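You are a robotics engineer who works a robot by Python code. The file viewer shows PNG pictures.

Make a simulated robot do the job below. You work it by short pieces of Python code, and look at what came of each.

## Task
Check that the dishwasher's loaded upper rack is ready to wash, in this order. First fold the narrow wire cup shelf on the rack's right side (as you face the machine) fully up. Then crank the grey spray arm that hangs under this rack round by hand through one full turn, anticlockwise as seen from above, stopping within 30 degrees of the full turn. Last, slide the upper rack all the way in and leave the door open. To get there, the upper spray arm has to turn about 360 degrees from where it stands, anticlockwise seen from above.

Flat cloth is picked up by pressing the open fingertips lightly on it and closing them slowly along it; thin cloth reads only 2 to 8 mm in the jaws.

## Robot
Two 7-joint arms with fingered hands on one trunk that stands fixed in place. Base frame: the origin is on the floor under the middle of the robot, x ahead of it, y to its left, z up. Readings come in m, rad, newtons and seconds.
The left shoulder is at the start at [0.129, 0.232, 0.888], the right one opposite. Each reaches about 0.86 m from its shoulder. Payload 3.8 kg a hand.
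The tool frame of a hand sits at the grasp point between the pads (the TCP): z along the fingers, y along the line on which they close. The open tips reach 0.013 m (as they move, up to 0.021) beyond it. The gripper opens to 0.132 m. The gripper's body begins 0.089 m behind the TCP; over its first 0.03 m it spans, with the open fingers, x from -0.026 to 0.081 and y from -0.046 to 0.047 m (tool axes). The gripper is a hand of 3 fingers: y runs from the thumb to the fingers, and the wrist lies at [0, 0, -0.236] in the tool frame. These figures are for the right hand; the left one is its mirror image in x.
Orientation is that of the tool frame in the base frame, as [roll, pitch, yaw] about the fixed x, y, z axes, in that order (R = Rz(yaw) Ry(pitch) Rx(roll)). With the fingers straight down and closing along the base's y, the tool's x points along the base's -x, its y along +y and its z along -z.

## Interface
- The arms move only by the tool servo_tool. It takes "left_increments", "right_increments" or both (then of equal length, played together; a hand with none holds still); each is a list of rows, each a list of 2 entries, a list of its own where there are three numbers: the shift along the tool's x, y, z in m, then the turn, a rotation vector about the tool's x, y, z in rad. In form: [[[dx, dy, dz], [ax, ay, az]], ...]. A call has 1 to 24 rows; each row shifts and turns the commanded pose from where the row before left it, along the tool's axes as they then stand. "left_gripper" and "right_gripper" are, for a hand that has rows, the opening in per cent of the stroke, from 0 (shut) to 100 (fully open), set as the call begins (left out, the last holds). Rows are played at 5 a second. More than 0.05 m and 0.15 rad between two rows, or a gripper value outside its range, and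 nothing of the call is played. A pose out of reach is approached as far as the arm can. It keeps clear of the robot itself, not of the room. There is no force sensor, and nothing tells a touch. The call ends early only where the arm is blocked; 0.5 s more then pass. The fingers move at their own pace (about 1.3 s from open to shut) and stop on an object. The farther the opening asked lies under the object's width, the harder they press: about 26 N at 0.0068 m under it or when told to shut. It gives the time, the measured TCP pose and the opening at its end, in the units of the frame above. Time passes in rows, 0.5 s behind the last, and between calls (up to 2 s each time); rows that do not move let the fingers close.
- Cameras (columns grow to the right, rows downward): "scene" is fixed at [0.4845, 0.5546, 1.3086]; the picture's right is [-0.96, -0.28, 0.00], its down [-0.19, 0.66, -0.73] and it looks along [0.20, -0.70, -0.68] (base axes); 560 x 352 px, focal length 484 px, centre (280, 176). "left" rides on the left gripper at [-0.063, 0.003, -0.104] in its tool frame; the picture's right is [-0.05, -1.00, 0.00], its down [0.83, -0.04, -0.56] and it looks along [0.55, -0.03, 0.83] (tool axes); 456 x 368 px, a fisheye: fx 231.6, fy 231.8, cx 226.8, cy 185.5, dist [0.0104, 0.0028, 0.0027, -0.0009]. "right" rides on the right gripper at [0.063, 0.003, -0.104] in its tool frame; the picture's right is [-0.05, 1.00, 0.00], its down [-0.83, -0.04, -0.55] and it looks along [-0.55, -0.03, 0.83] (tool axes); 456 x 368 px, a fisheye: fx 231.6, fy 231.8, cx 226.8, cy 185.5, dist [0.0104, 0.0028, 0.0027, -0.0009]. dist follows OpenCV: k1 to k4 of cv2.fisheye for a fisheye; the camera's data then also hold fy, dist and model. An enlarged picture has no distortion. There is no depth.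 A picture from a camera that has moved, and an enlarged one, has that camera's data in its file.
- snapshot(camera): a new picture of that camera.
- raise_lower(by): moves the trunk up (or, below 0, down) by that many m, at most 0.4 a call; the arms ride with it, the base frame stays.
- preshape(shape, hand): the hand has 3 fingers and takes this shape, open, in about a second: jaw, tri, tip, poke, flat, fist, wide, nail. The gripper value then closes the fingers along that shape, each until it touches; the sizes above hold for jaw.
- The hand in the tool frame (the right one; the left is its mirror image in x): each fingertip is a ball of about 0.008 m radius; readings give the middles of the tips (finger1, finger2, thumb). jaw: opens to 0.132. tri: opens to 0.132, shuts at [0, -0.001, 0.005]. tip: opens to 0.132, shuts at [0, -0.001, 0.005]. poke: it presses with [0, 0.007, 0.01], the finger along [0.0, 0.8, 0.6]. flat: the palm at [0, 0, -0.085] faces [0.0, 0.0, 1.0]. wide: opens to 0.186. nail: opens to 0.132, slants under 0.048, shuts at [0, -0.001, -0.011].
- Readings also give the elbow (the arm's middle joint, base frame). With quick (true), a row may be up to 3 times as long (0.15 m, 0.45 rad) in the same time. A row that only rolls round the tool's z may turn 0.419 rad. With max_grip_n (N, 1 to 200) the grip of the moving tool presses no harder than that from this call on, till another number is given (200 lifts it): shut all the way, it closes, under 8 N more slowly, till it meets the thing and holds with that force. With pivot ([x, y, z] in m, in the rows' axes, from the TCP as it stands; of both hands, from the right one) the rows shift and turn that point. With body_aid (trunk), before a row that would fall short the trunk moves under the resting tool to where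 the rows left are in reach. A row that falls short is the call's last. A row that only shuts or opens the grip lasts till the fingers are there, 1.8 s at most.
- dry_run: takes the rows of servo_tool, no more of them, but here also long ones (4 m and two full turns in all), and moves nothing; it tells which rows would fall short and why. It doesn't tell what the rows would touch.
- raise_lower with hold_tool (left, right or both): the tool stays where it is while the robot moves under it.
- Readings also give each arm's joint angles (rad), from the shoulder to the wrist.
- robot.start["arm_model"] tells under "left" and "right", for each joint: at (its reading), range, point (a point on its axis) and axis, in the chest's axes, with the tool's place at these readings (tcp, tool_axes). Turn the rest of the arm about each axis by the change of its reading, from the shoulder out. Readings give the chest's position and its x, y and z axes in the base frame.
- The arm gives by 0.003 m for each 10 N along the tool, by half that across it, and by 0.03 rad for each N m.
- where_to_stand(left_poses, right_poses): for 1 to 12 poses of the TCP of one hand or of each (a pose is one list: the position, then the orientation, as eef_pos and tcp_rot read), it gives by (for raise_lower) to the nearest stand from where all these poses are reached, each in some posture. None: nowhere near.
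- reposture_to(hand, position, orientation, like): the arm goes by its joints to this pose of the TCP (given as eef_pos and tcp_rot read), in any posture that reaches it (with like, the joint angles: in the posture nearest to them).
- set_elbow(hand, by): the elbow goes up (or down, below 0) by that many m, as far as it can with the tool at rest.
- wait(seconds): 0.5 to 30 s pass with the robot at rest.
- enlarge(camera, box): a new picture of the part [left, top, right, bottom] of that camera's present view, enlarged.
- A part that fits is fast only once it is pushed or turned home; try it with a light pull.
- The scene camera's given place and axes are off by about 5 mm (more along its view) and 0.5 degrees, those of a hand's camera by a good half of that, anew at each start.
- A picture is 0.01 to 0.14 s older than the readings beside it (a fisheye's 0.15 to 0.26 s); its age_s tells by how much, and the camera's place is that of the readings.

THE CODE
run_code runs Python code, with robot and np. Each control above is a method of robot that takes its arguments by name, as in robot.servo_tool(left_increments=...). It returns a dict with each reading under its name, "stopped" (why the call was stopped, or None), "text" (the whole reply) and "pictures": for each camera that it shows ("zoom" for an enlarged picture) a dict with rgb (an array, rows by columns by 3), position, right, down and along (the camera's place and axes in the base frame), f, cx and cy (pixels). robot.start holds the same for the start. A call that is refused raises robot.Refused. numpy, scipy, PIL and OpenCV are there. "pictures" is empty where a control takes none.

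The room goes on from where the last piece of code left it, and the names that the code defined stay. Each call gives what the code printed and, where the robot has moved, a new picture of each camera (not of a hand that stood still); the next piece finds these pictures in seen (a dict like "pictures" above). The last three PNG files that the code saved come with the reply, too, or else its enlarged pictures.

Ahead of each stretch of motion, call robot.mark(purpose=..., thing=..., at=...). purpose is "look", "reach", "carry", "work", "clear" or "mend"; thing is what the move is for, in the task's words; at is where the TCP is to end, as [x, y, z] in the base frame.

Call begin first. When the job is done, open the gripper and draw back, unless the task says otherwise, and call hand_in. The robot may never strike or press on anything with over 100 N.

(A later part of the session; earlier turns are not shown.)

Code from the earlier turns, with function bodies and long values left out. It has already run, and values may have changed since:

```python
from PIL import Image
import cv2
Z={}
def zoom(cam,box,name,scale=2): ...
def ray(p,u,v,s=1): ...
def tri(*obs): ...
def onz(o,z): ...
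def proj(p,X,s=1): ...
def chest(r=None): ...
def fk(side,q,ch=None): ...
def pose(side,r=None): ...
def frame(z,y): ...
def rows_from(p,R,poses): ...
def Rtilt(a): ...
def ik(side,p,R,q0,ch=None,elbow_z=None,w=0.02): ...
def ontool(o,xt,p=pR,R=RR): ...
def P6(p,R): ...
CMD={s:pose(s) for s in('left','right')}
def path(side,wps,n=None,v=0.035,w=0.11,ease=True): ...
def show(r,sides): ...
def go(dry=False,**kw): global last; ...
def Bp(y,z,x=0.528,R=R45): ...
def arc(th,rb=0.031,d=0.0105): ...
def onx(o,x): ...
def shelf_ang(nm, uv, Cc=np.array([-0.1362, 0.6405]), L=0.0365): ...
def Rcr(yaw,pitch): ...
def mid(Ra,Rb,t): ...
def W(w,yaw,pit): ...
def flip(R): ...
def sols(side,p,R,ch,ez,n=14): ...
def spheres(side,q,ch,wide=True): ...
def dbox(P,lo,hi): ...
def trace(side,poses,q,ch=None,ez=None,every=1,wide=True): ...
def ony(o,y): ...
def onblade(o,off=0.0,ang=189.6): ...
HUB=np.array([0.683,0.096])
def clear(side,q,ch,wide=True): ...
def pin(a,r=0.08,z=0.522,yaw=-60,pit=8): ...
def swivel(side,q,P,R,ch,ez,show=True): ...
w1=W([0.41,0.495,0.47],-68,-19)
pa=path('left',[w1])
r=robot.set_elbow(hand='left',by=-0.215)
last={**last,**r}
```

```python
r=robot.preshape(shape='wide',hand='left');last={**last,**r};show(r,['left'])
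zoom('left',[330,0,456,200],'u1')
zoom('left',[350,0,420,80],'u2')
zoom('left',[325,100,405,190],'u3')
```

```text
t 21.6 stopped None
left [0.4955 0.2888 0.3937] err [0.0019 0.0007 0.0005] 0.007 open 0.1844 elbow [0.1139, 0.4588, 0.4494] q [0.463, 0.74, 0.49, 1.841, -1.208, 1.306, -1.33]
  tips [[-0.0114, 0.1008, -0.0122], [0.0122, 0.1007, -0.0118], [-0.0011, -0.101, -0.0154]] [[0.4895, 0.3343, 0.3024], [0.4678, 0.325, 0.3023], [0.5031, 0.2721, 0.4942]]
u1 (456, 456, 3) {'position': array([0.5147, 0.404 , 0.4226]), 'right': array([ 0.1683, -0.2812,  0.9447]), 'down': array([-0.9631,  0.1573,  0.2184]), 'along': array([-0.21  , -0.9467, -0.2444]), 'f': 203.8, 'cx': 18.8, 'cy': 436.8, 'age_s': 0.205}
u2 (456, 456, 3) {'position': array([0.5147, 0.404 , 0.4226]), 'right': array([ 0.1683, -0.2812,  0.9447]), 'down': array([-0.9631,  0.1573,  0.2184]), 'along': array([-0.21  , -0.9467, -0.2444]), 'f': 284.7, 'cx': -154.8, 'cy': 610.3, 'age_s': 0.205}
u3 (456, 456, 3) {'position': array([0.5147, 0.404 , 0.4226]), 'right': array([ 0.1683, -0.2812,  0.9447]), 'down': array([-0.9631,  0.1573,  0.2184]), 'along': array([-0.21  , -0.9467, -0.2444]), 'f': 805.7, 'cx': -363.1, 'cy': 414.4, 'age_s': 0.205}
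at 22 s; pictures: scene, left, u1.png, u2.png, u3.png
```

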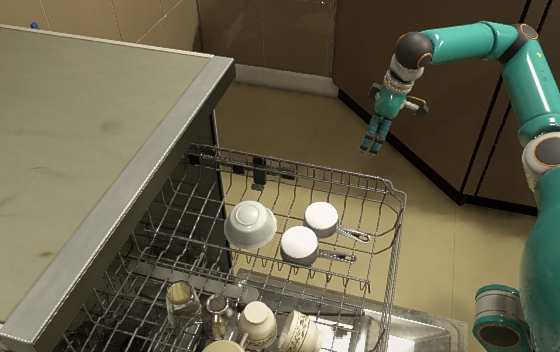

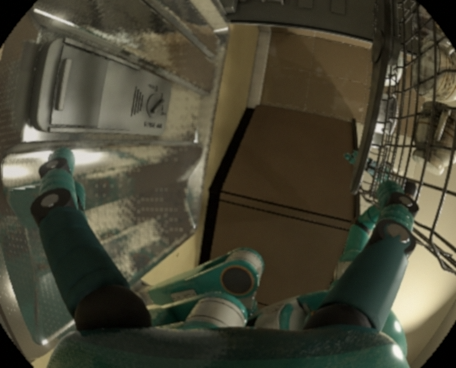

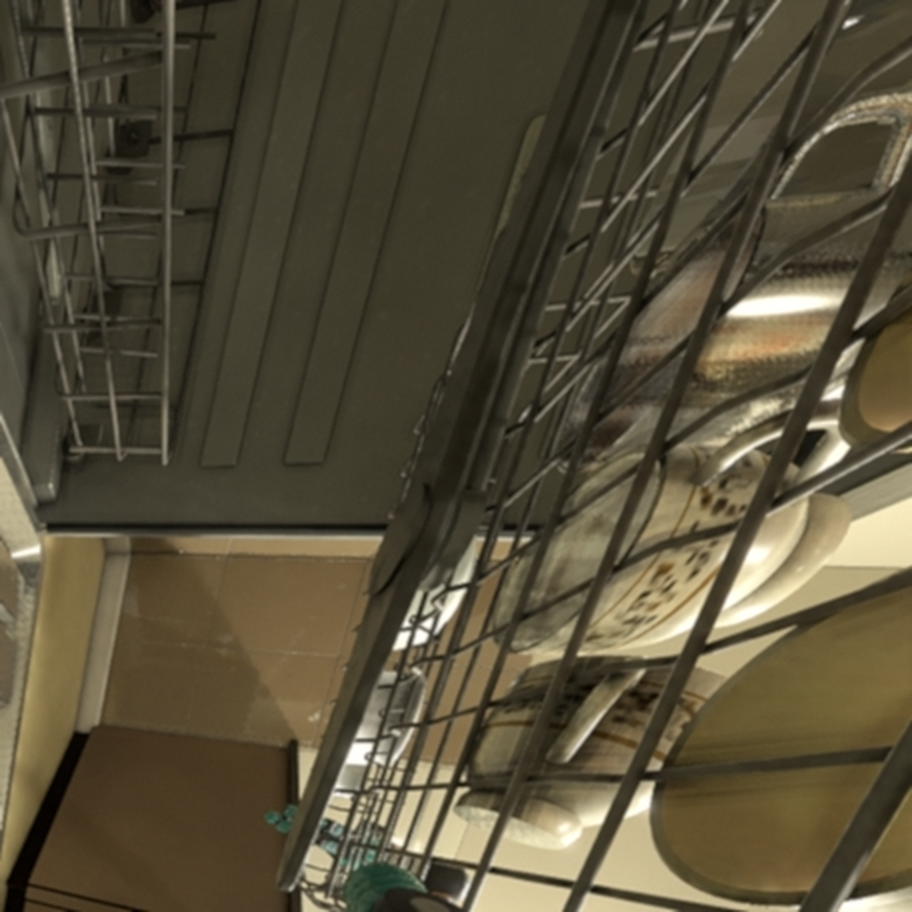

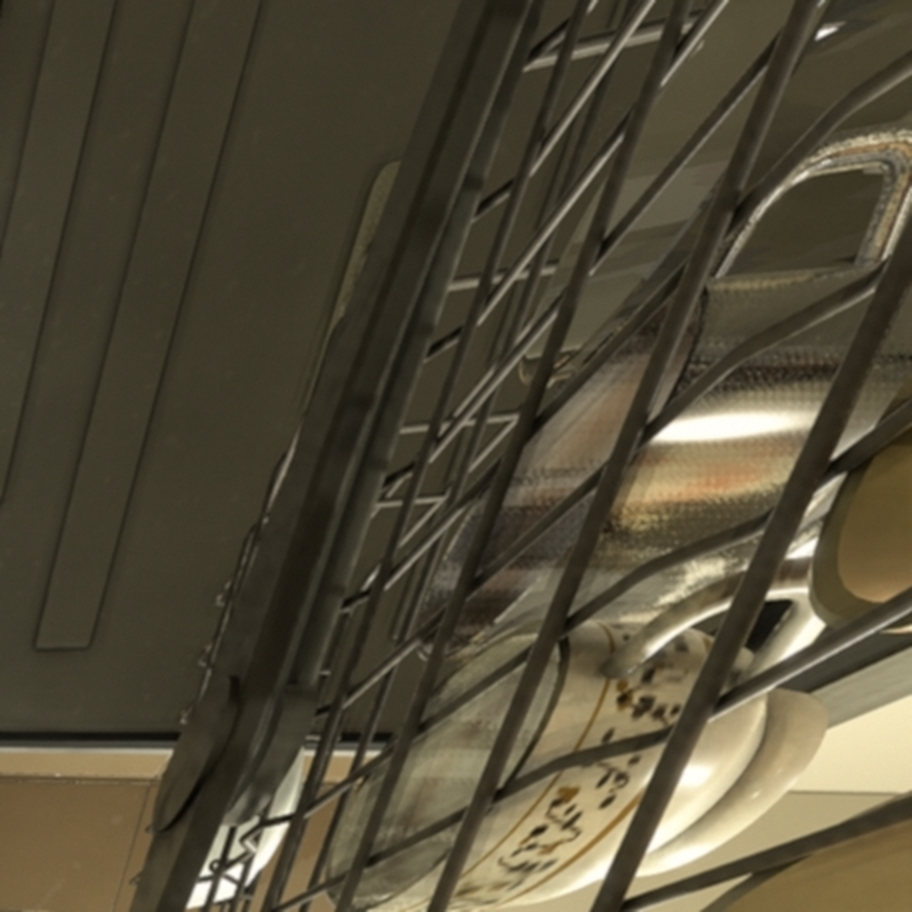

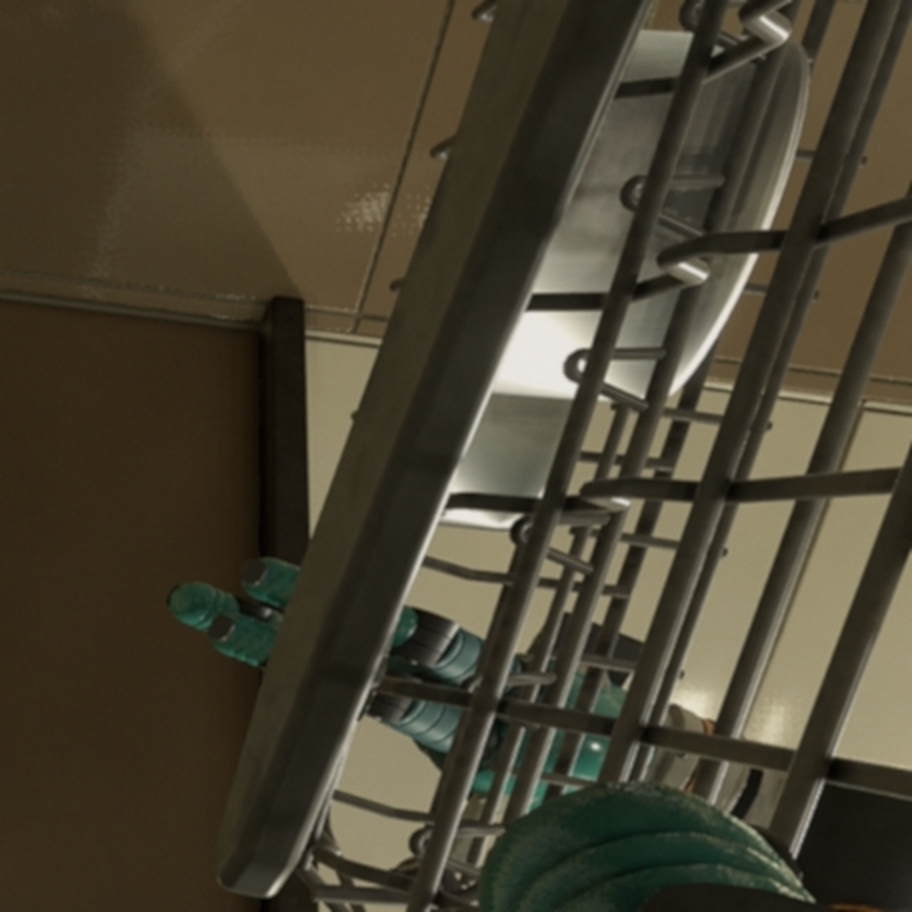

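```python
pR,RR=pose('right');pL,RL=pose('left')
for t in last['right_fingertips']: print('R tip',(pR+RR@np.array(t)).round(4),proj('u3',pR+RR@np.array(t)).round(0))
tt=pL+RL@np.array(last['left_fingertips'][2]);print('L thumb',proj('u3',tt),proj('u1',tt),0.008/np.linalg.norm(tt-Z['u3']['position'])*2*805)
print('hub bottom centre',tri(('u2',196,754),('b3',439,134)), 'tip',tri(('u3',245,885),('l4',345,800)),tri(('u3',275,890),('k3',706,426)),tri(('u3',275,890),('s4',628,518)))
print('hub on plane',onblade(('u2',196,754)),'tip bot',onblade(('u3',225,880)),'tip top',onblade(('u3',278,892)))
zoom('left',[365,165,425,235],'u4')
zoom('left',[362,30,402,85],'u5')
print(proj('u4',tt),0.008/np.linalg.norm(tt-Z['u4']['position'])*2*Z['u4']['f'])
```

```text
R tip [ 0.5204 -0.296   0.6017] [232. 630.]
R tip [ 0.5441 -0.2958  0.6078] [268. 571.]
R tip [ 0.5312 -0.3859  0.6079] [196. 599.]
L thumb [782.4332644  917.77166349] [419.57891186 896.47870798] 85.54642910376711
hub bottom centre (array([0.6797, 0.1049, 0.5162]), [0.0003, 0.0003]) tip (array([0.4695, 0.0604, 0.5253]), [0.0013, 0.0013]) (array([0.4719, 0.0521, 0.5329]), [0.002, 0.002]) (array([0.4704, 0.0589, 0.531 ]), [0.0004, 0.0004])
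hub on plane [0.6841 0.0962 0.5189] tip bot [0.4709 0.0601 0.5219] tip top [0.4707 0.0601 0.5313]
u4 (456, 456, 3) {'position': array([0.5147, 0.404 , 0.4226]), 'right': array([ 0.1683, -0.2812,  0.9447]), 'down': array([-0.9631,  0.1573,  0.2184]), 'along': array([-0.21  , -0.9467, -0.2444]), 'f': 949.4, 'cx': -642.5, 'cy': 146.7, 'age_s': 0.205}
u5 (456, 456, 3) {'position': array([0.5147, 0.404 , 0.4226]), 'right': array([ 0.1683, -0.2812,  0.9447]), 'down': array([-0.9631,  0.1573,  0.2184]), 'along': array([-0.21  , -0.9467, -0.2444]), 'f': 913.6, 'cx': -623.3, 'cy': 936.0, 'age_s': 0.205}
[492.61520569 398.15095856] 100.89165191443043
at 22 s; pictures: u4.png, u5.png
```

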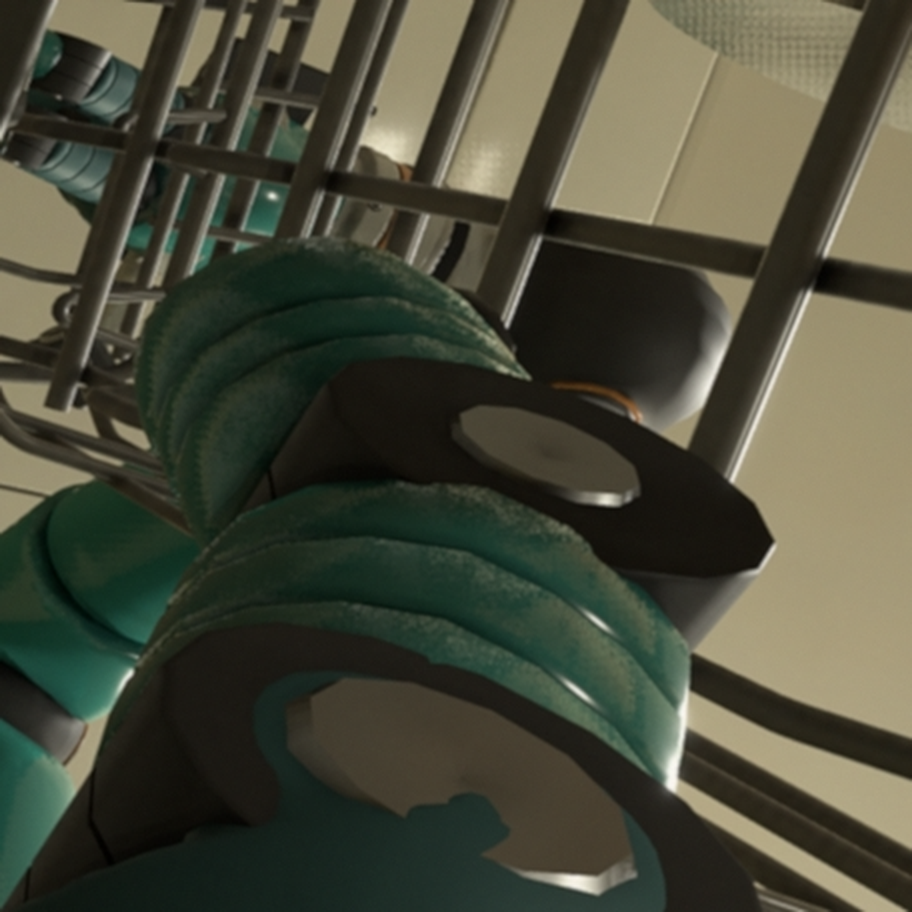

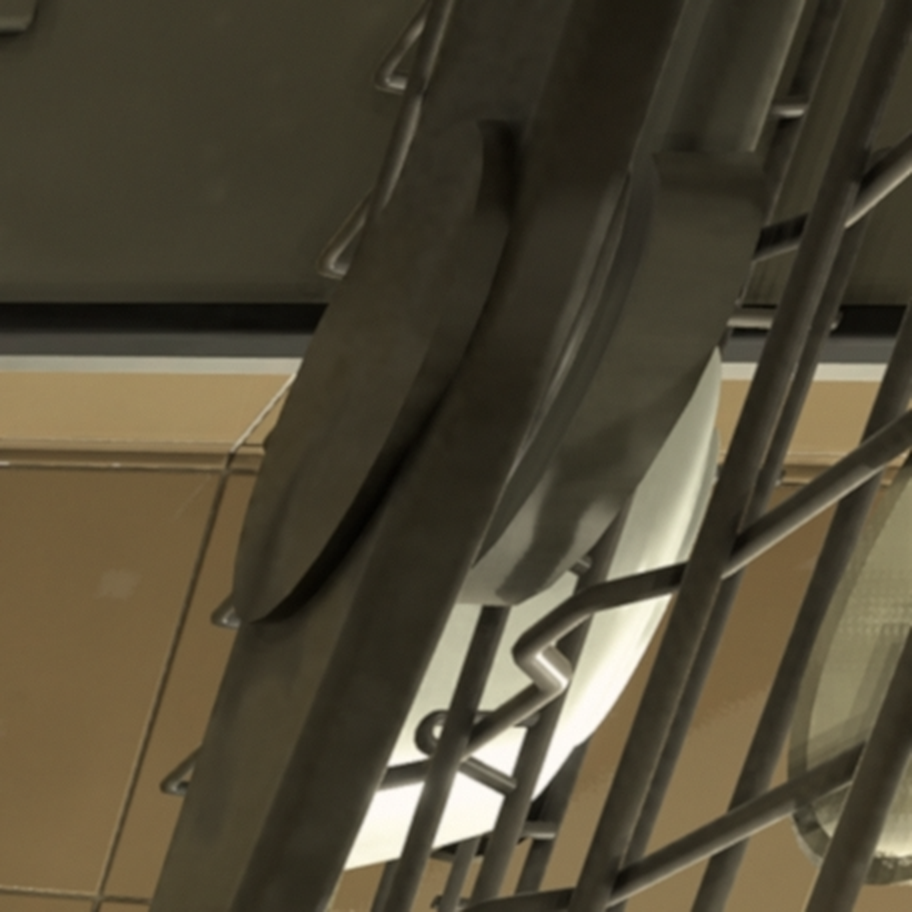

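```python
r=robot.snapshot(camera='left');print(r['text'][:600])
P=r['pictures']['left']
im=cv2.resize(P['rgb'],None,fx=2,fy=2,interpolation=cv2.INTER_CUBIC)
for t in last['left_fingertips']:
    u=proj(P,pL+RL@np.array(t),2);cv2.circle(im,tuple(int(x) for x in u),24,(255,0,0),1)
Image.fromarray(im).save('ov.png')
zoom('left',[365,165,425,235],'u4')
```

```text
taken
u4 (456, 456, 3) {'position': array([0.5147, 0.404 , 0.4226]), 'right': array([ 0.1683, -0.2812,  0.9447]), 'down': array([-0.9631,  0.1573,  0.2184]), 'along': array([-0.21  , -0.9467, -0.2444]), 'f': 949.4, 'cx': -642.5, 'cy': 146.7, 'age_s': 0.205}
at 22 s; pictures: ov.png, u4.png
```

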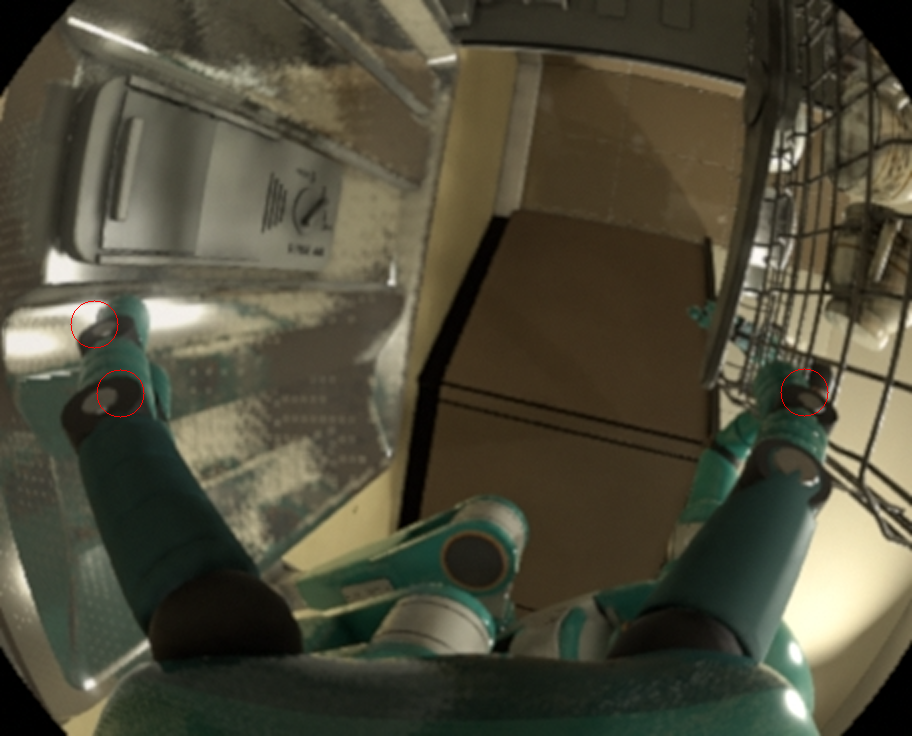

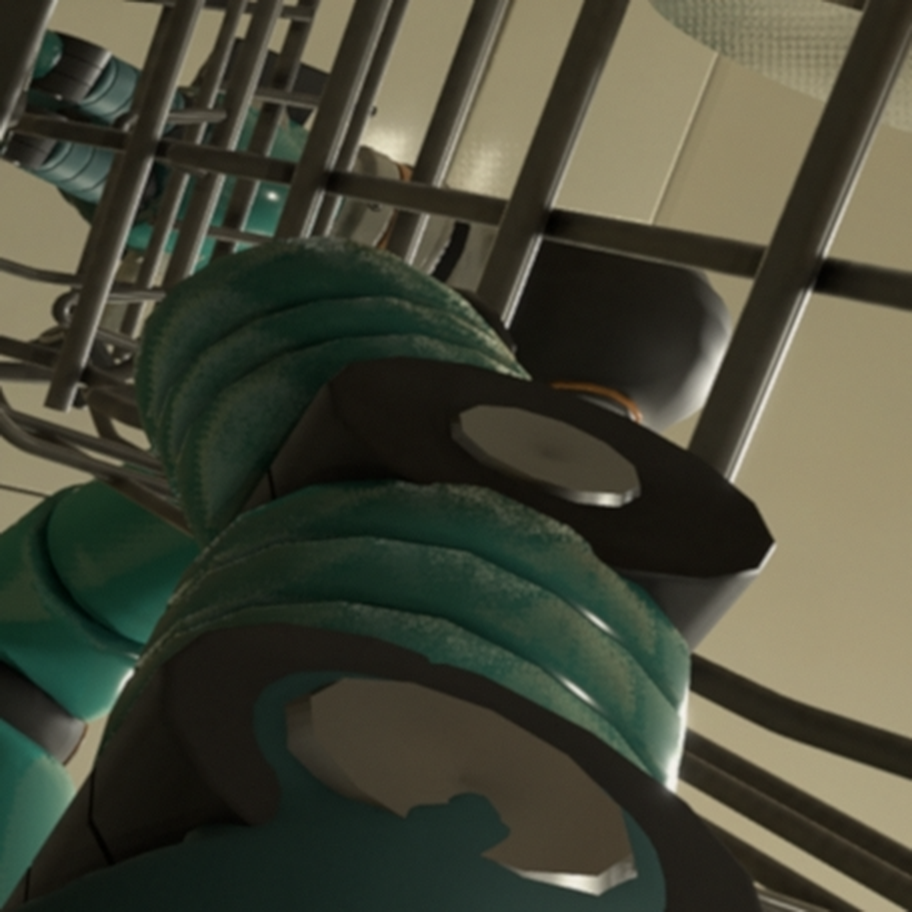

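```python
TH=np.array([-0.001,-0.1015,-0.0152])
def pin(a,r=0.08,z=0.522,yaw=-55,pit=8):
    R=Rcr(yaw,pit);a=np.radians(a);return (np.array([HUB[0]+r*np.cos(a),HUB[1]+r*np.sin(a),z])-R@TH,R)
pb=path('left',[pin(147)])
q=trace('left',pb,np.array(last['left_joint angles']),every=2)
go(dry=True,left=pb+[pin(a) for a in range(172,530,26)])
robot.mark(purpose='reach',thing='upper spray arm',at=pb[-1][0].round(3).tolist())
r=go(left=pb)
zoom('left',[340,90,456,260],'v1')
zoom('scene',[190,270,330,352],'v2')
```

```text
[0.501 0.278 0.395] [ 0.48  0.72  0.47  1.84 -1.21  1.29 -1.32] 0.0 el [0.12 0.45 0.45] wr [0.41 0.49 0.47] clr [0.061 0.071 0.078 0.244]
[0.534 0.237 0.402] [ 0.57  0.63  0.4   1.85 -1.25  1.19 -1.32] 0.0 el [0.14 0.42 0.42] wr [0.43 0.45 0.45] clr [0.059 0.035 0.081 0.22 ]
[0.572 0.19  0.41 ] [ 0.67  0.51  0.32  1.82 -1.29  1.08 -1.34] 0.0 el [0.16 0.38 0.4 ] wr [0.46 0.4  0.43] clr [0.057 0.024 0.086 0.196]
[0.61  0.143 0.419] [ 0.78  0.38  0.26  1.75 -1.31  0.98 -1.41] 0.0 el [0.18 0.34 0.38] wr [0.48 0.34 0.4 ] clr [0.056 0.023 0.093 0.165]
[0.632 0.115 0.424] [ 0.84  0.3   0.24  1.69 -1.31  0.94 -1.48] 0.0 el [0.2  0.3  0.37] wr [0.5  0.31 0.39] clr [0.056 0.023 0.098 0.14 ]
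every row is in reach
left fingertips at the last pose, as now bent (base frame): [[0.643, 0.117, 0.323], [0.623, 0.103, 0.323], [0.614, 0.135, 0.523]]
t 23.8 stopped None
left [0.6333 0.1138 0.4241] err [ 0.0015 -0.0013  0.0005] 0.007 open 0.1844 elbow [0.2004, 0.3072, 0.3722] q [0.845, 0.309, 0.23, 1.689, -1.299, 0.929, -1.489]
  tips [[-0.0114, 0.1008, -0.0122], [0.0122, 0.1007, -0.0118], [-0.0011, -0.101, -0.0154]] [[0.6445, 0.1188, 0.3227], [0.6253, 0.105, 0.3227], [0.6168, 0.1384, 0.5219]]
v1 (456, 456, 3) {'position': array([0.625 , 0.2335, 0.4075]), 'right': array([-0.0429,  0.1428,  0.9888]), 'down': array([-0.9989, -0.02  , -0.0405]), 'along': array([ 0.014 , -0.9896,  0.1435]), 'f': 385.4, 'cx': -187.2, 'cy': 260.3, 'age_s': 0.224}
v2 (352, 560, 3) {'position': array([0.4845, 0.5546, 1.3086]), 'right': array([-0.9599, -0.2803,  0.    ]), 'down': array([-0.1913,  0.6552, -0.7308]), 'along': array([ 0.2049, -0.7015, -0.6825]), 'f': 1934.2, 'cx': 360.0, 'cy': -352.0, 'age_s': 0.034}
at 24 s; pictures: scene, left, v1.png, v2.png
```

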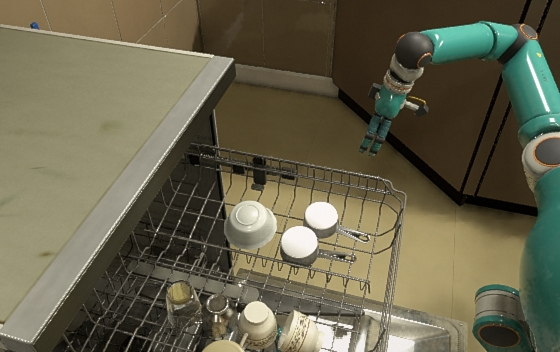

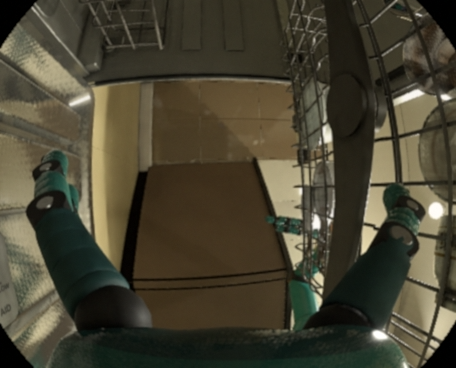

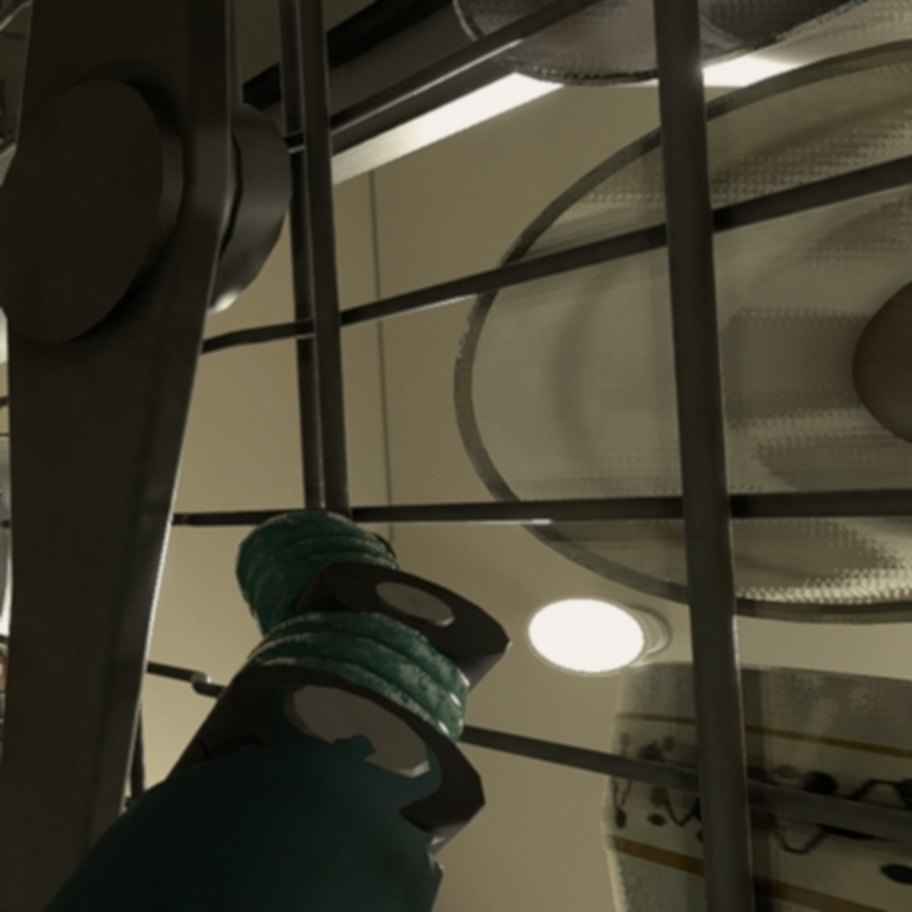

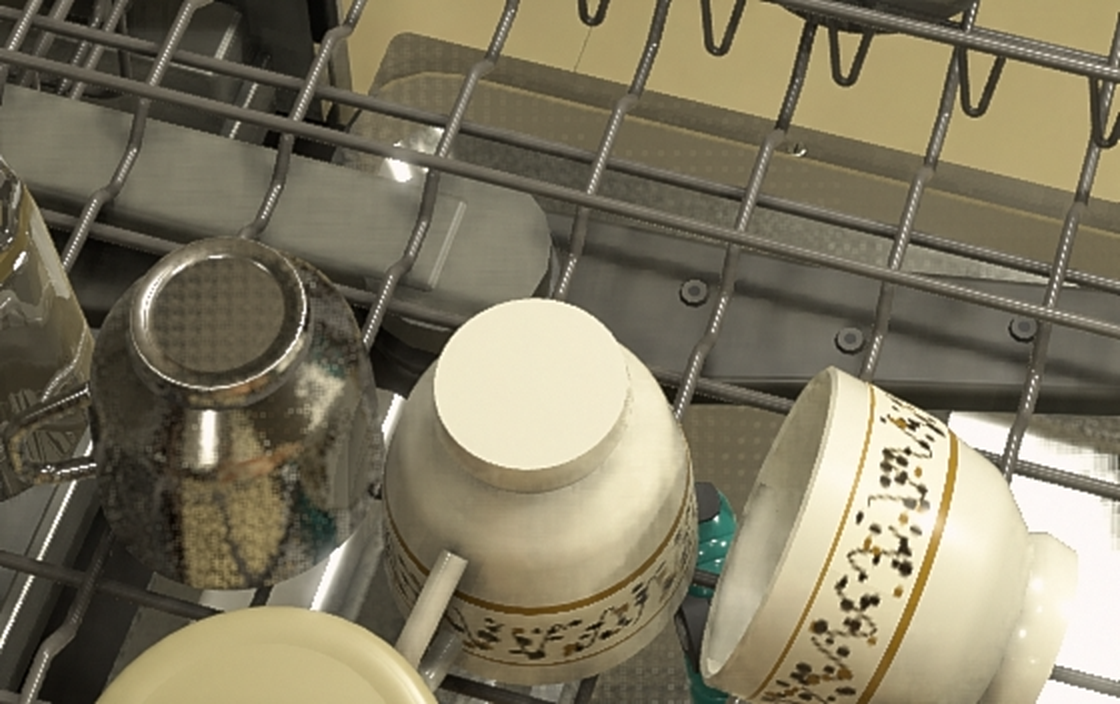

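```python
pL,RL=pose('left');tt=pL+RL@np.array(last['left_fingertips'][2])
print('thumb proj',proj('v1',tt),0.008/np.linalg.norm(tt-Z['v1']['position'])*2*Z['v1']['f'])
print('hub',tri(('v1',80,211),('u5',360,372)),tri(('v1',80,211),('b3',439,134)),tri(('v1',80,211),('u5',360,372),('b3',439,134)))
for nm,uv,xt in(('distal',(415,602),-0.0105),('mid',(358,730),-0.012)):
    t=ontool(('v1',*uv),xt,pL,RL);print(nm,t,(pL+RL@t).round(4))
for z in(0.521,0.531): print(z,[onz(('v1',*uv),z) for uv in((145,500),(177,500),(10,500),(110,750),(132,750),(12,750))])
zoom('left',[305,40,405,160],'v3')
```

```text
thumb proj [323.30490216 559.29632707] 41.38912531802103
hub (array([0.6814, 0.1025, 0.5155]), [0.0006, 0.0006]) (array([0.682 , 0.1019, 0.5162]), [0.0002, 0.0002]) (array([0.6818, 0.1018, 0.516 ]), [0.0005, 0.0007, 0.0002])
distal [-0.0105 -0.0896 -0.037 ] [0.6133 0.16   0.5076]
mid [-0.012  -0.065  -0.0579] [0.6048 0.1751 0.4803]
0.521 [array([0.6267, 0.1084, 0.521 ]), array([0.6264, 0.1152, 0.521 ]), array([0.6286, 0.07  , 0.521 ]), array([0.5783, 0.0968, 0.521 ]), array([0.5798, 0.1024, 0.521 ]), array([0.5699, 0.0661, 0.521 ])]
0.531 [array([0.6269, 0.0974, 0.531 ]), array([0.6265, 0.1048, 0.531 ]), array([0.6289, 0.0556, 0.531 ]), array([0.5742, 0.0848, 0.531 ]), array([0.5758, 0.0908, 0.531 ]), array([0.5651, 0.0513, 0.531 ])]
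v3 (456, 456, 3) {'position': array([0.625 , 0.2335, 0.4075]), 'right': array([-0.0429,  0.1428,  0.9888]), 'down': array([-0.9989, -0.02  , -0.0405]), 'along': array([ 0.014 , -0.9896,  0.1435]), 'f': 552.3, 'cx': -187.8, 'cy': 519.3, 'age_s': 0.224}
at 24 s; pictures: v3.png
```

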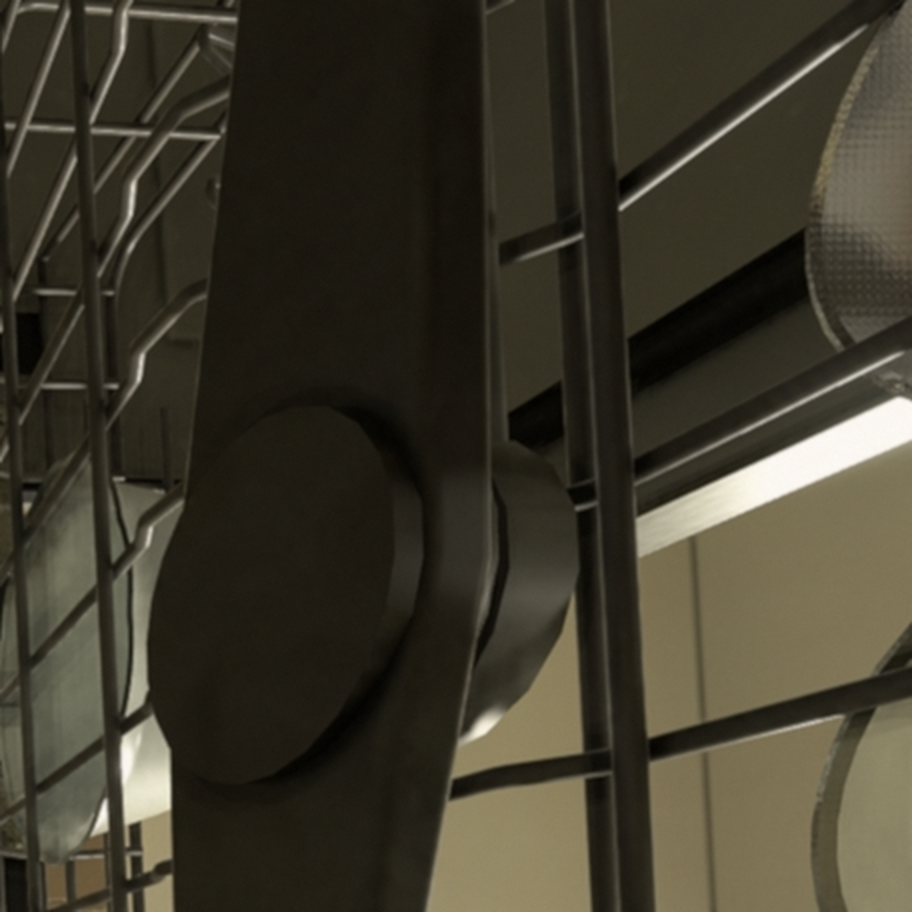

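```python
HUB=np.array([0.682,0.099])
def crank(a0,a1,n,e0=0.4,e1=0.3):
    k=(np.arange(n)+0.5)/n;sp=np.minimum(1,np.minimum(e0+(1-e0)*k/0.25,e1+(1-e1)*(1-k)/0.3))
    A=a0+(a1-a0)*np.cumsum(sp)/sp.sum();print(A.round(0));return [pin(a,z=0.523) for a in A]
pc=crank(149,292,11)
robot.mark(purpose='work',thing='upper spray arm',at=pc[-1][0].round(3).tolist())
r=go(left=pc)
zoom('scene',[150,200,400,352],'c1')
```

```text
[157. 169. 184. 199. 215. 231. 247. 263. 276. 286. 292.]
t 26.5 stopped None
left [ 7.296e-01 -2.000e-04  4.265e-01] err [ 0.0017 -0.0006  0.0019] 0.005 open 0.1844 elbow [0.3027, 0.2371, 0.3965] q [1.182, 0.194, 0.115, 1.335, -1.403, 0.801, -1.58]
  tips [[-0.0114, 0.1008, -0.0122], [0.0122, 0.1007, -0.0118], [-0.0009, -0.1012, -0.0161]] [[0.7406, 0.0047, 0.325], [0.7214, -0.0091, 0.3251], [0.7126, 0.025, 0.5244]]
c1 (352, 560, 3) {'position': array([0.4845, 0.5546, 1.3086]), 'right': array([-0.9599, -0.2803,  0.    ]), 'down': array([-0.1913,  0.6552, -0.7308]), 'along': array([ 0.2049, -0.7015, -0.6825]), 'f': 1083.2, 'cx': 291.2, 'cy': -42.2, 'age_s': 0.035}
at 27 s; pictures: scene, left, c1.png
```

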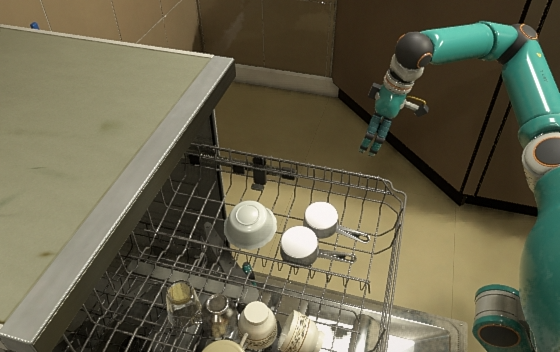

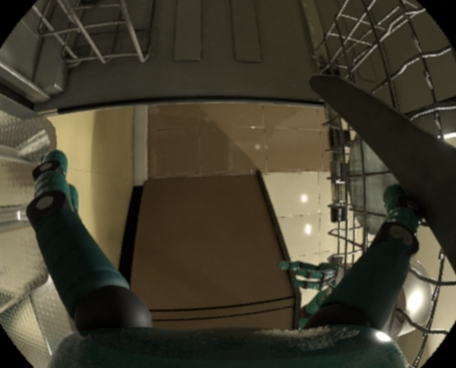

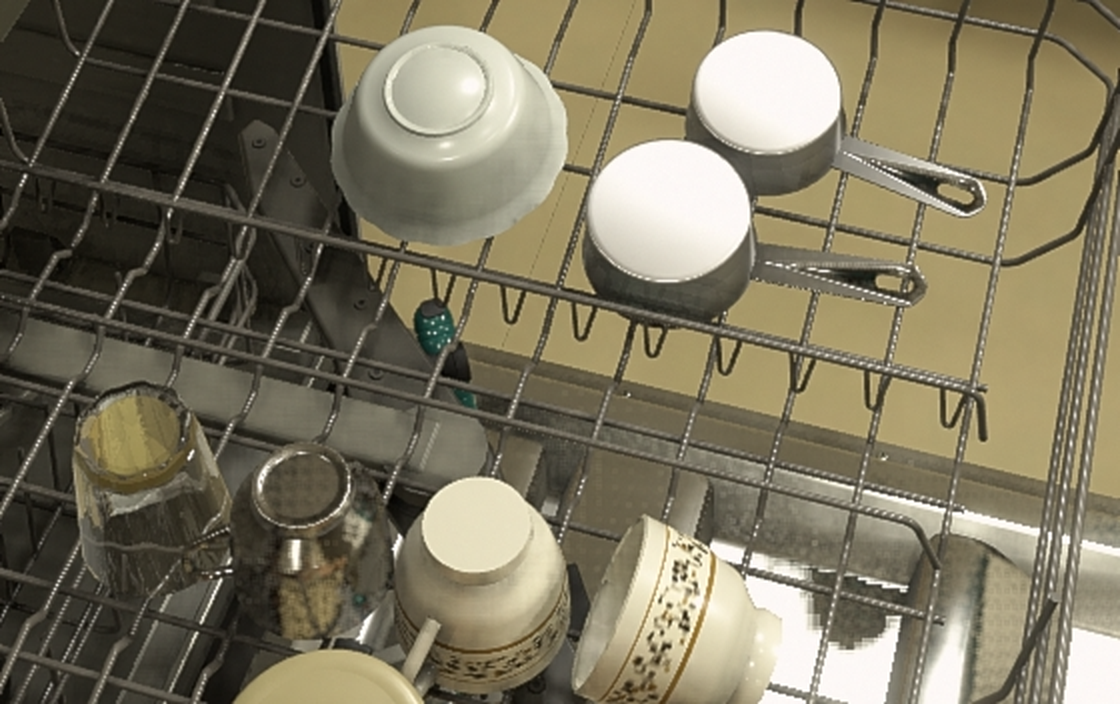

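```python
def bang(o,z=0.53):
    X=onz(o,z);v=X[:2]-HUB;return X,np.degrees(np.arctan2(v[1],v[0])).round(1)%360,np.linalg.norm(v).round(3)
print(bang(('c1',254,121)),bang((seen['left'],311,78),0.524),'start',bang(('s4',628,518)))
def crank(a0,a1,n,e0=0.4,e1=0.3,z=0.522):
    k=(np.arange(n)+0.5)/n;sp=np.minimum(1,np.minimum(e0+(1-e0)*k/0.25,e1+(1-e1)*(1-k)/0.3))
    A=a0+(a1-a0)*np.cumsum(sp)/sp.sum();print(A.round(0));return [pin(a,z=z) for a in A]
pc=crank(292,440,11)
robot.mark(purpose='work',thing='upper spray arm',at=pc[-1][0].round(3).tolist())
r=go(left=pc)
zoom('scene',[150,200,400,352],'c2')
```

```text
(array([ 0.829 , -0.0638,  0.53  ]), np.float64(312.1), np.float64(0.219)) (array([ 0.8259, -0.0653,  0.524 ]), np.float64(311.2), np.float64(0.218)) start (array([0.47  , 0.0583, 0.53  ]), np.float64(190.9), np.float64(0.216))
[300. 312. 328. 344. 360. 377. 393. 410. 423. 433. 440.]
t 29.2 stopped None
left [0.713  0.1534 0.4248] err [0.0012 0.0001 0.0012] 0.006 open 0.1844 elbow [0.2833, 0.315, 0.3966] q [1.073, 0.398, 0.297, 1.353, -1.236, 1.031, -1.564]
  tips [[-0.0114, 0.1008, -0.0122], [0.0122, 0.1007, -0.0118], [-0.0009, -0.1012, -0.0161]] [[0.724, 0.1586, 0.3234], [0.7049, 0.1447, 0.3234], [0.6959, 0.1783, 0.5227]]
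c2 (352, 560, 3) {'position': array([0.4845, 0.5546, 1.3086]), 'right': array([-0.9599, -0.2803,  0.    ]), 'down': array([-0.1913,  0.6552, -0.7308]), 'along': array([ 0.2049, -0.7015, -0.6825]), 'f': 1083.2, 'cx': 291.2, 'cy': -42.2, 'age_s': 0.04}
at 29 s; pictures: scene, left, c2.png
```

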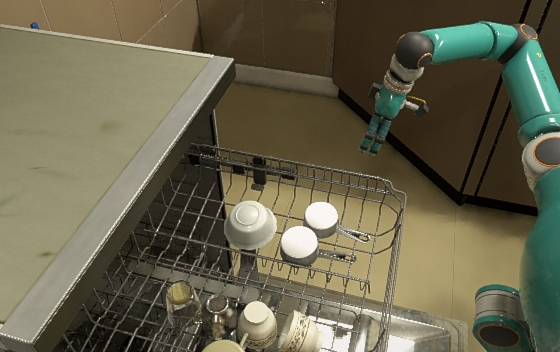

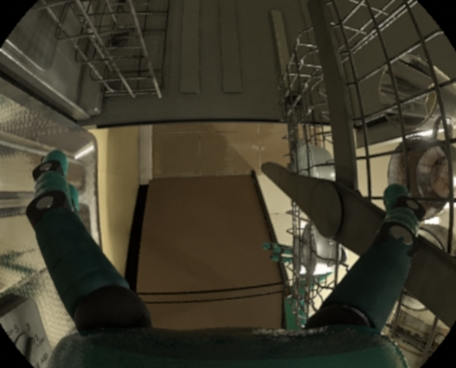

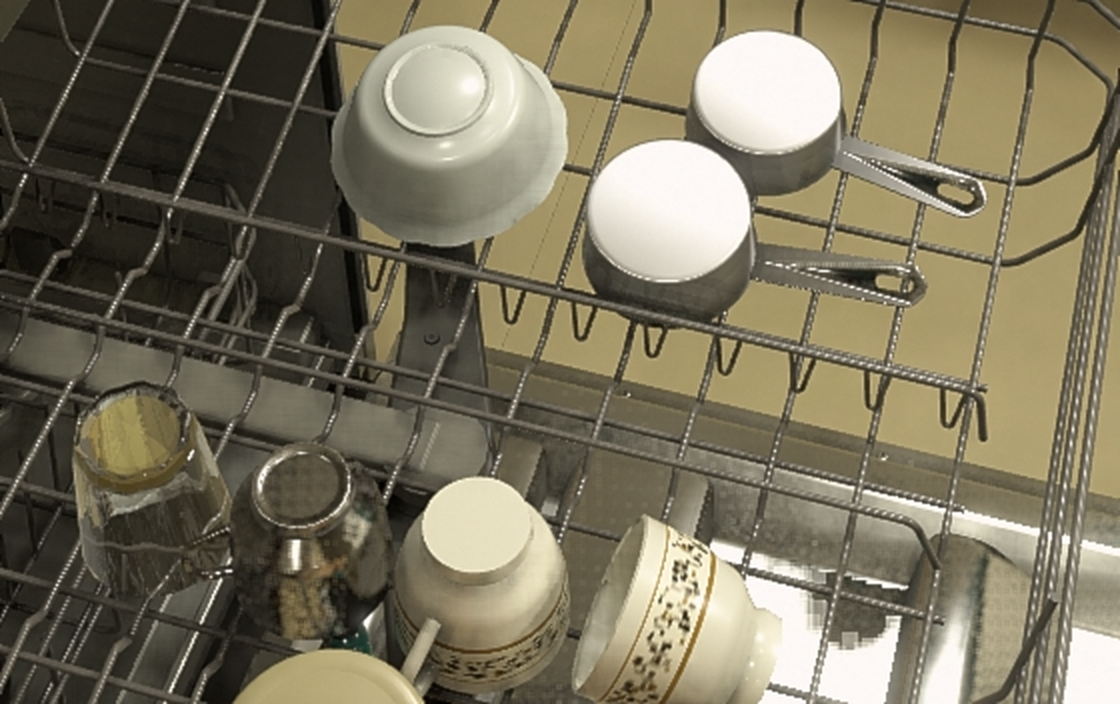

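```python
print(bang((seen['left'],262,166),0.524))
pc=crank(440,530.5,8,e1=0.25)
robot.mark(purpose='work',thing='upper spray arm',at=pc[-1][0].round(3).tolist())
r=go(left=pc)
zoom('scene',[230,230,470,352],'c3')
```

```text
(array([ 0.7414, -0.1078,  0.524 ]), np.float64(286.0), np.float64(0.215))
[448. 459. 473. 487. 501. 515. 525. 530.]
t 31.0 stopped None
left [0.6198 0.0871 0.4247] err [ 0.0008 -0.0006  0.0011] 0.006 open 0.1844 elbow [0.1873, 0.2877, 0.3704] q [0.817, 0.25, 0.195, 1.751, -1.368, 0.897, -1.468]
  tips [[-0.0114, 0.1008, -0.0122], [0.0122, 0.1007, -0.0118], [0.0002, -0.1008, -0.0149]] [[0.6308, 0.0923, 0.3233], [0.6117, 0.0784, 0.3233], [0.6026, 0.1103, 0.5224]]
c3 (352, 560, 3) {'position': array([0.4845, 0.5546, 1.3086]), 'right': array([-0.9599, -0.2803,  0.    ]), 'down': array([-0.1913,  0.6552, -0.7308]), 'along': array([ 0.2049, -0.7015, -0.6825]), 'f': 1128.3, 'cx': 116.7, 'cy': -58.7, 'age_s': 0.043}
at 31 s; pictures: scene, left, c3.png
```

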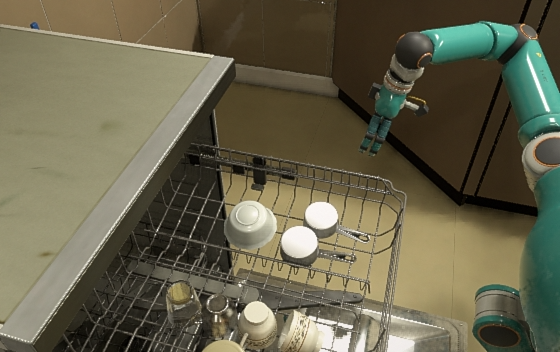

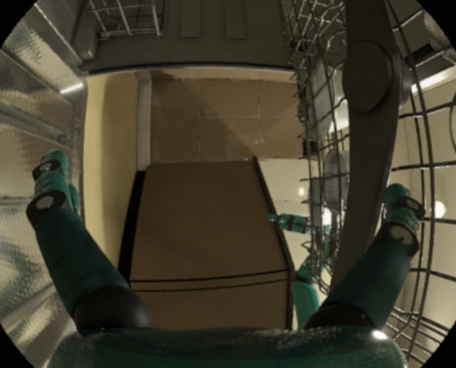

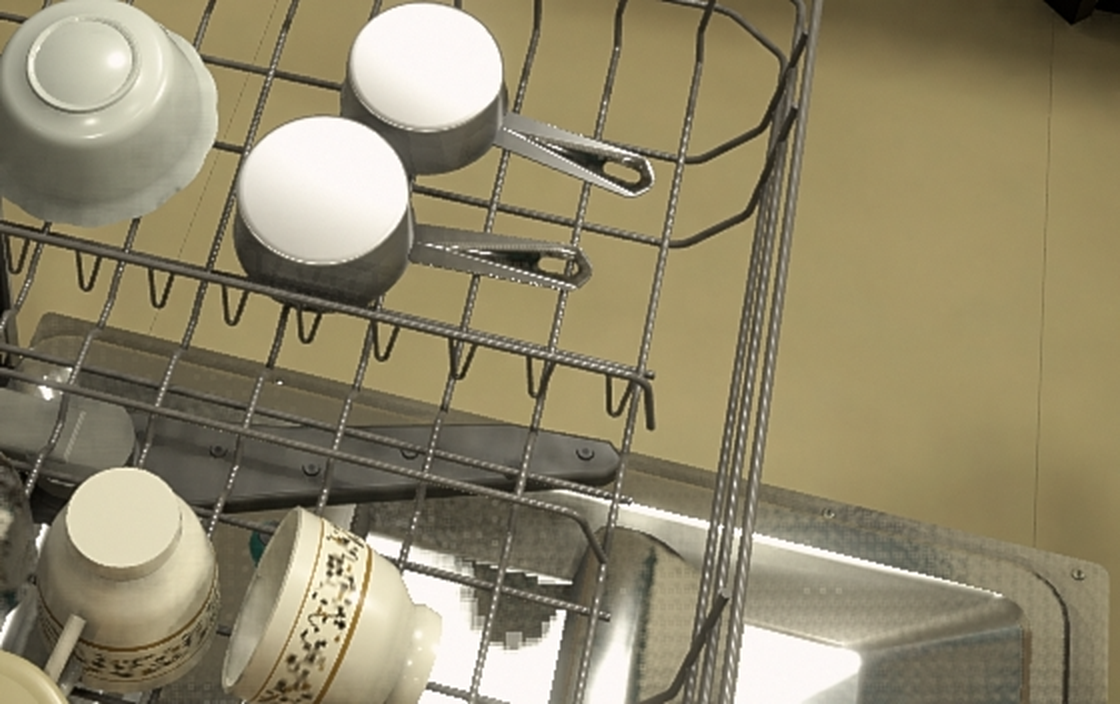

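```python
print('blade now',bang(('c3',621,462)),'noz',bang(('c3',585,453)),'start noz',bang(('s4',589,503)))
print('front rail',tri(('l2',700,642),('s4',742,600)))
for y in(0.0,):
    print('rail pts',onz(('r1',700,172),0.661),onz(('r1',900,162),0.661),onz(('s4',735,690),0.661),onz(('s4',790,220),0.661),onz(('l2',100,617),0.661),onz(('l2',800,646),0.661))
print('rear rail',onz(('r3',500,811),0.661),onz(('r3',620,806),0.661),onz(('r2',400,285),0.661),onz(('r2',620,280),0.661))
print('rear wall corner',ony(('b1',432,320),-0.18),ony(('b1',410,408),-0.18), 'lower rack rear',ony(('b1',486,88),-0.14),ony(('b1',405,412),-0.14))
print('tub top',ony(('k2',718,572),-0.18),ony(('k2',695,628),-0.2),ony(('k2',740,638),-0.2),ony(('k2',560,552),-0.18))
def Rpush(yaw,pit): return flip(Rcr(yaw,pit))
CP=np.array([-0.006,0.024,0.004])
def pushpose(x,y=-0.02,z=0.661):
    t=np.clip((x-0.435)/(0.80-0.435),0,1);R=Rpush(45-33*t,-60+35*t);return (np.array([x,y,z])-R@CP,R)
pr=path('right',[(np.array([0.44,-0.24,0.66]),mid(CMD['right'][1],pushpose(0.40)[1],0.4)),(np.array([0.385,-0.13,0.66]),mid(CMD['right'][1],pushpose(0.40)[1],0.8)),pushpose(0.405)])
print(len(pr))
q=trace('right',pr,np.array(last['right_joint angles']),every=2,wide=False)
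pu=[pushpose(x) for x in np.arange(0.43,0.89,0.03)]
q=trace('right',pu,q,every=2,wide=False)
go(dry=True,right=pr[1::2]+pu)
```

```text
blade now (array([0.4766, 0.0342, 0.53  ]), np.float64(197.5), np.float64(0.215)) noz (array([0.491 , 0.0341, 0.53  ]), np.float64(198.8), np.float64(0.202)) start noz (array([0.4856, 0.056 , 0.53  ]), np.float64(192.3), np.float64(0.201))
front rail (array([ 0.3927, -0.2418,  0.0036]), [0.0112, 0.0112])
rail pts [ 0.4396 -0.0643  0.661 ] [ 0.4403 -0.0188  0.661 ] [0.4319 0.1913 0.661 ] [0.4352 0.0042 0.661 ] [0.4311 0.209  0.661 ] [0.4345 0.0217 0.661 ]
rear rail [ 0.928  -0.1135  0.661 ] [ 0.927  -0.0584  0.661 ] [0.924  0.0464 0.661 ] [0.9281 0.3209 0.661 ]
rear wall corner [ 1.5543 -0.18    0.3113] [ 1.3857 -0.18    0.3446] lower rack rear [ 1.943  -0.14    0.2284] [ 1.3276 -0.14    0.3503]
tub top [ 0.8477 -0.18    0.8103] [ 0.7982 -0.2     0.8173] [ 0.797  -0.2     0.8515] [ 0.8426 -0.18    0.6811]
13
[ 0.522 -0.332  0.618] [ 1.94  1.93 -0.71  2.18  1.82 -1.58 -0.7 ] 0.0 el [ 0.26 -0.54  0.78] wr [ 0.47 -0.34  0.85] clr [0.096 0.226 0.393 0.349]
[ 0.488 -0.3    0.641] [ 2.01  1.96 -0.65  2.27  1.94 -1.6  -0.49] 0.0 el [ 0.25 -0.54  0.79] wr [ 0.43 -0.32  0.87] clr [0.067 0.234 0.419 0.386]
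[ 0.447 -0.25   0.659] [ 2.09  1.91 -0.56  2.39  2.06 -1.61 -0.14] 0.0 el [ 0.26 -0.54  0.79] wr [ 0.39 -0.28  0.89] clr [0.021 0.239 0.429 0.427]
[ 0.407 -0.192  0.66 ] [ 1.9   1.38 -0.04  2.51  2.07 -1.95  0.54] 0.001 el [ 0.38 -0.48  0.7 ] wr [ 0.34 -0.25  0.88] clr [-0.007  0.235  0.413  0.454]
[ 0.385 -0.128  0.66 ] [ 2.15  1.08 -0.22  2.51  2.03 -2.01  1.01] 0.025 el [ 0.45 -0.4   0.71] wr [ 0.34 -0.19  0.89] clr [0.004 0.229 0.417 0.456]
[ 0.385 -0.066  0.656] [ 2.27  0.86 -0.43  2.51  1.84 -2.01  1.29] 0.022 el [ 0.49 -0.33  0.72] wr [ 0.32 -0.13  0.88] clr [0.001 0.211 0.408 0.417]
[ 0.385 -0.032  0.652] [ 2.3   0.75 -0.52  2.51  1.73 -2.01  1.41] 0.017 el [ 0.5  -0.29  0.72] wr [ 0.31 -0.1   0.87] clr [0.001 0.202 0.398 0.404]
[ 0.41  -0.032  0.652] [ 2.23  0.78 -0.5   2.51  1.66 -2.01  1.31] 0.005 el [ 0.49 -0.31  0.7 ] wr [ 0.33 -0.11  0.86] clr [-0.015  0.192  0.39   0.395]
[ 0.469 -0.029  0.65 ] [ 2.13  0.86 -0.52  2.47  1.42 -1.95  1.17] 0.0 el [ 0.48 -0.34  0.68] wr [ 0.36 -0.12  0.84] clr [-0.018  0.155  0.38   0.391]
[ 0.53  -0.027  0.648] [ 2.06  0.91 -0.56  2.39  1.2  -1.86  1.06] 0.0 el [ 0.48 -0.35  0.66] wr [ 0.4  -0.11  0.83] clr [-0.049  0.121  0.372  0.371]
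[ 0.59  -0.024  0.646] [ 2.01  0.92 -0.62  2.29  0.99 -1.76  1.  ] 0.0 el [ 0.47 -0.36  0.65] wr [ 0.44 -0.11  0.81] clr [-0.099  0.1    0.365  0.317]
[ 0.651 -0.022  0.644] [ 1.99  0.91 -0.68  2.16  0.79 -1.64  0.97] 0.0 el [ 0.47 -0.36  0.64] wr [ 0.48 -0.1   0.79] clr [-0.098  0.091  0.359  0.268]
[ 0.713 -0.019  0.643] [ 1.98  0.87 -0.74  2.01  0.6  -1.52  0.97] 0.0 el [ 0.47 -0.35  0.63] wr [ 0.52 -0.08  0.77] clr [-0.089  0.082  0.353  0.226]
[ 0.775 -0.017  0.641] [ 1.99  0.81 -0.79  1.82  0.42 -1.4   0.98] 0.0 el [ 0.48 -0.32  0.63] wr [ 0.57 -0.06  0.74] clr [-0.086  0.073  0.349  0.198]
[ 0.835 -0.017  0.641] [ 2.04  0.75 -0.81  1.56  0.41 -1.23  0.91] 0.0 el [ 0.49 -0.3   0.63] wr [ 0.63 -0.06  0.74] clr [-0.087  0.071  0.348  0.193]
[ 0.865 -0.017  0.641] [ 2.08  0.71 -0.81  1.42  0.43 -1.15  0.86] 0.0 el [ 0.49 -0.29  0.64] wr [ 0.66 -0.06  0.74] clr [-0.087  0.071  0.35   0.193]
right hand would fall short: row 5, 14, 15, 16, 17, 18, 19, 20, 21, 22 (row 5: joint 4 at its end (1 is at the shoulder); short by 0.011 m and 0.035 rad; another posture of the arm reaches the last pose; with body_aid the robot looks for a place from which the rows are in reach)
right fingertips at the last pose, as now bent (base frame): [[0.885, 0.0, 0.679], [0.89, -0.024, 0.679], [0.849, -0.02, 0.598]]
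at 31 s; pictures: scene
```

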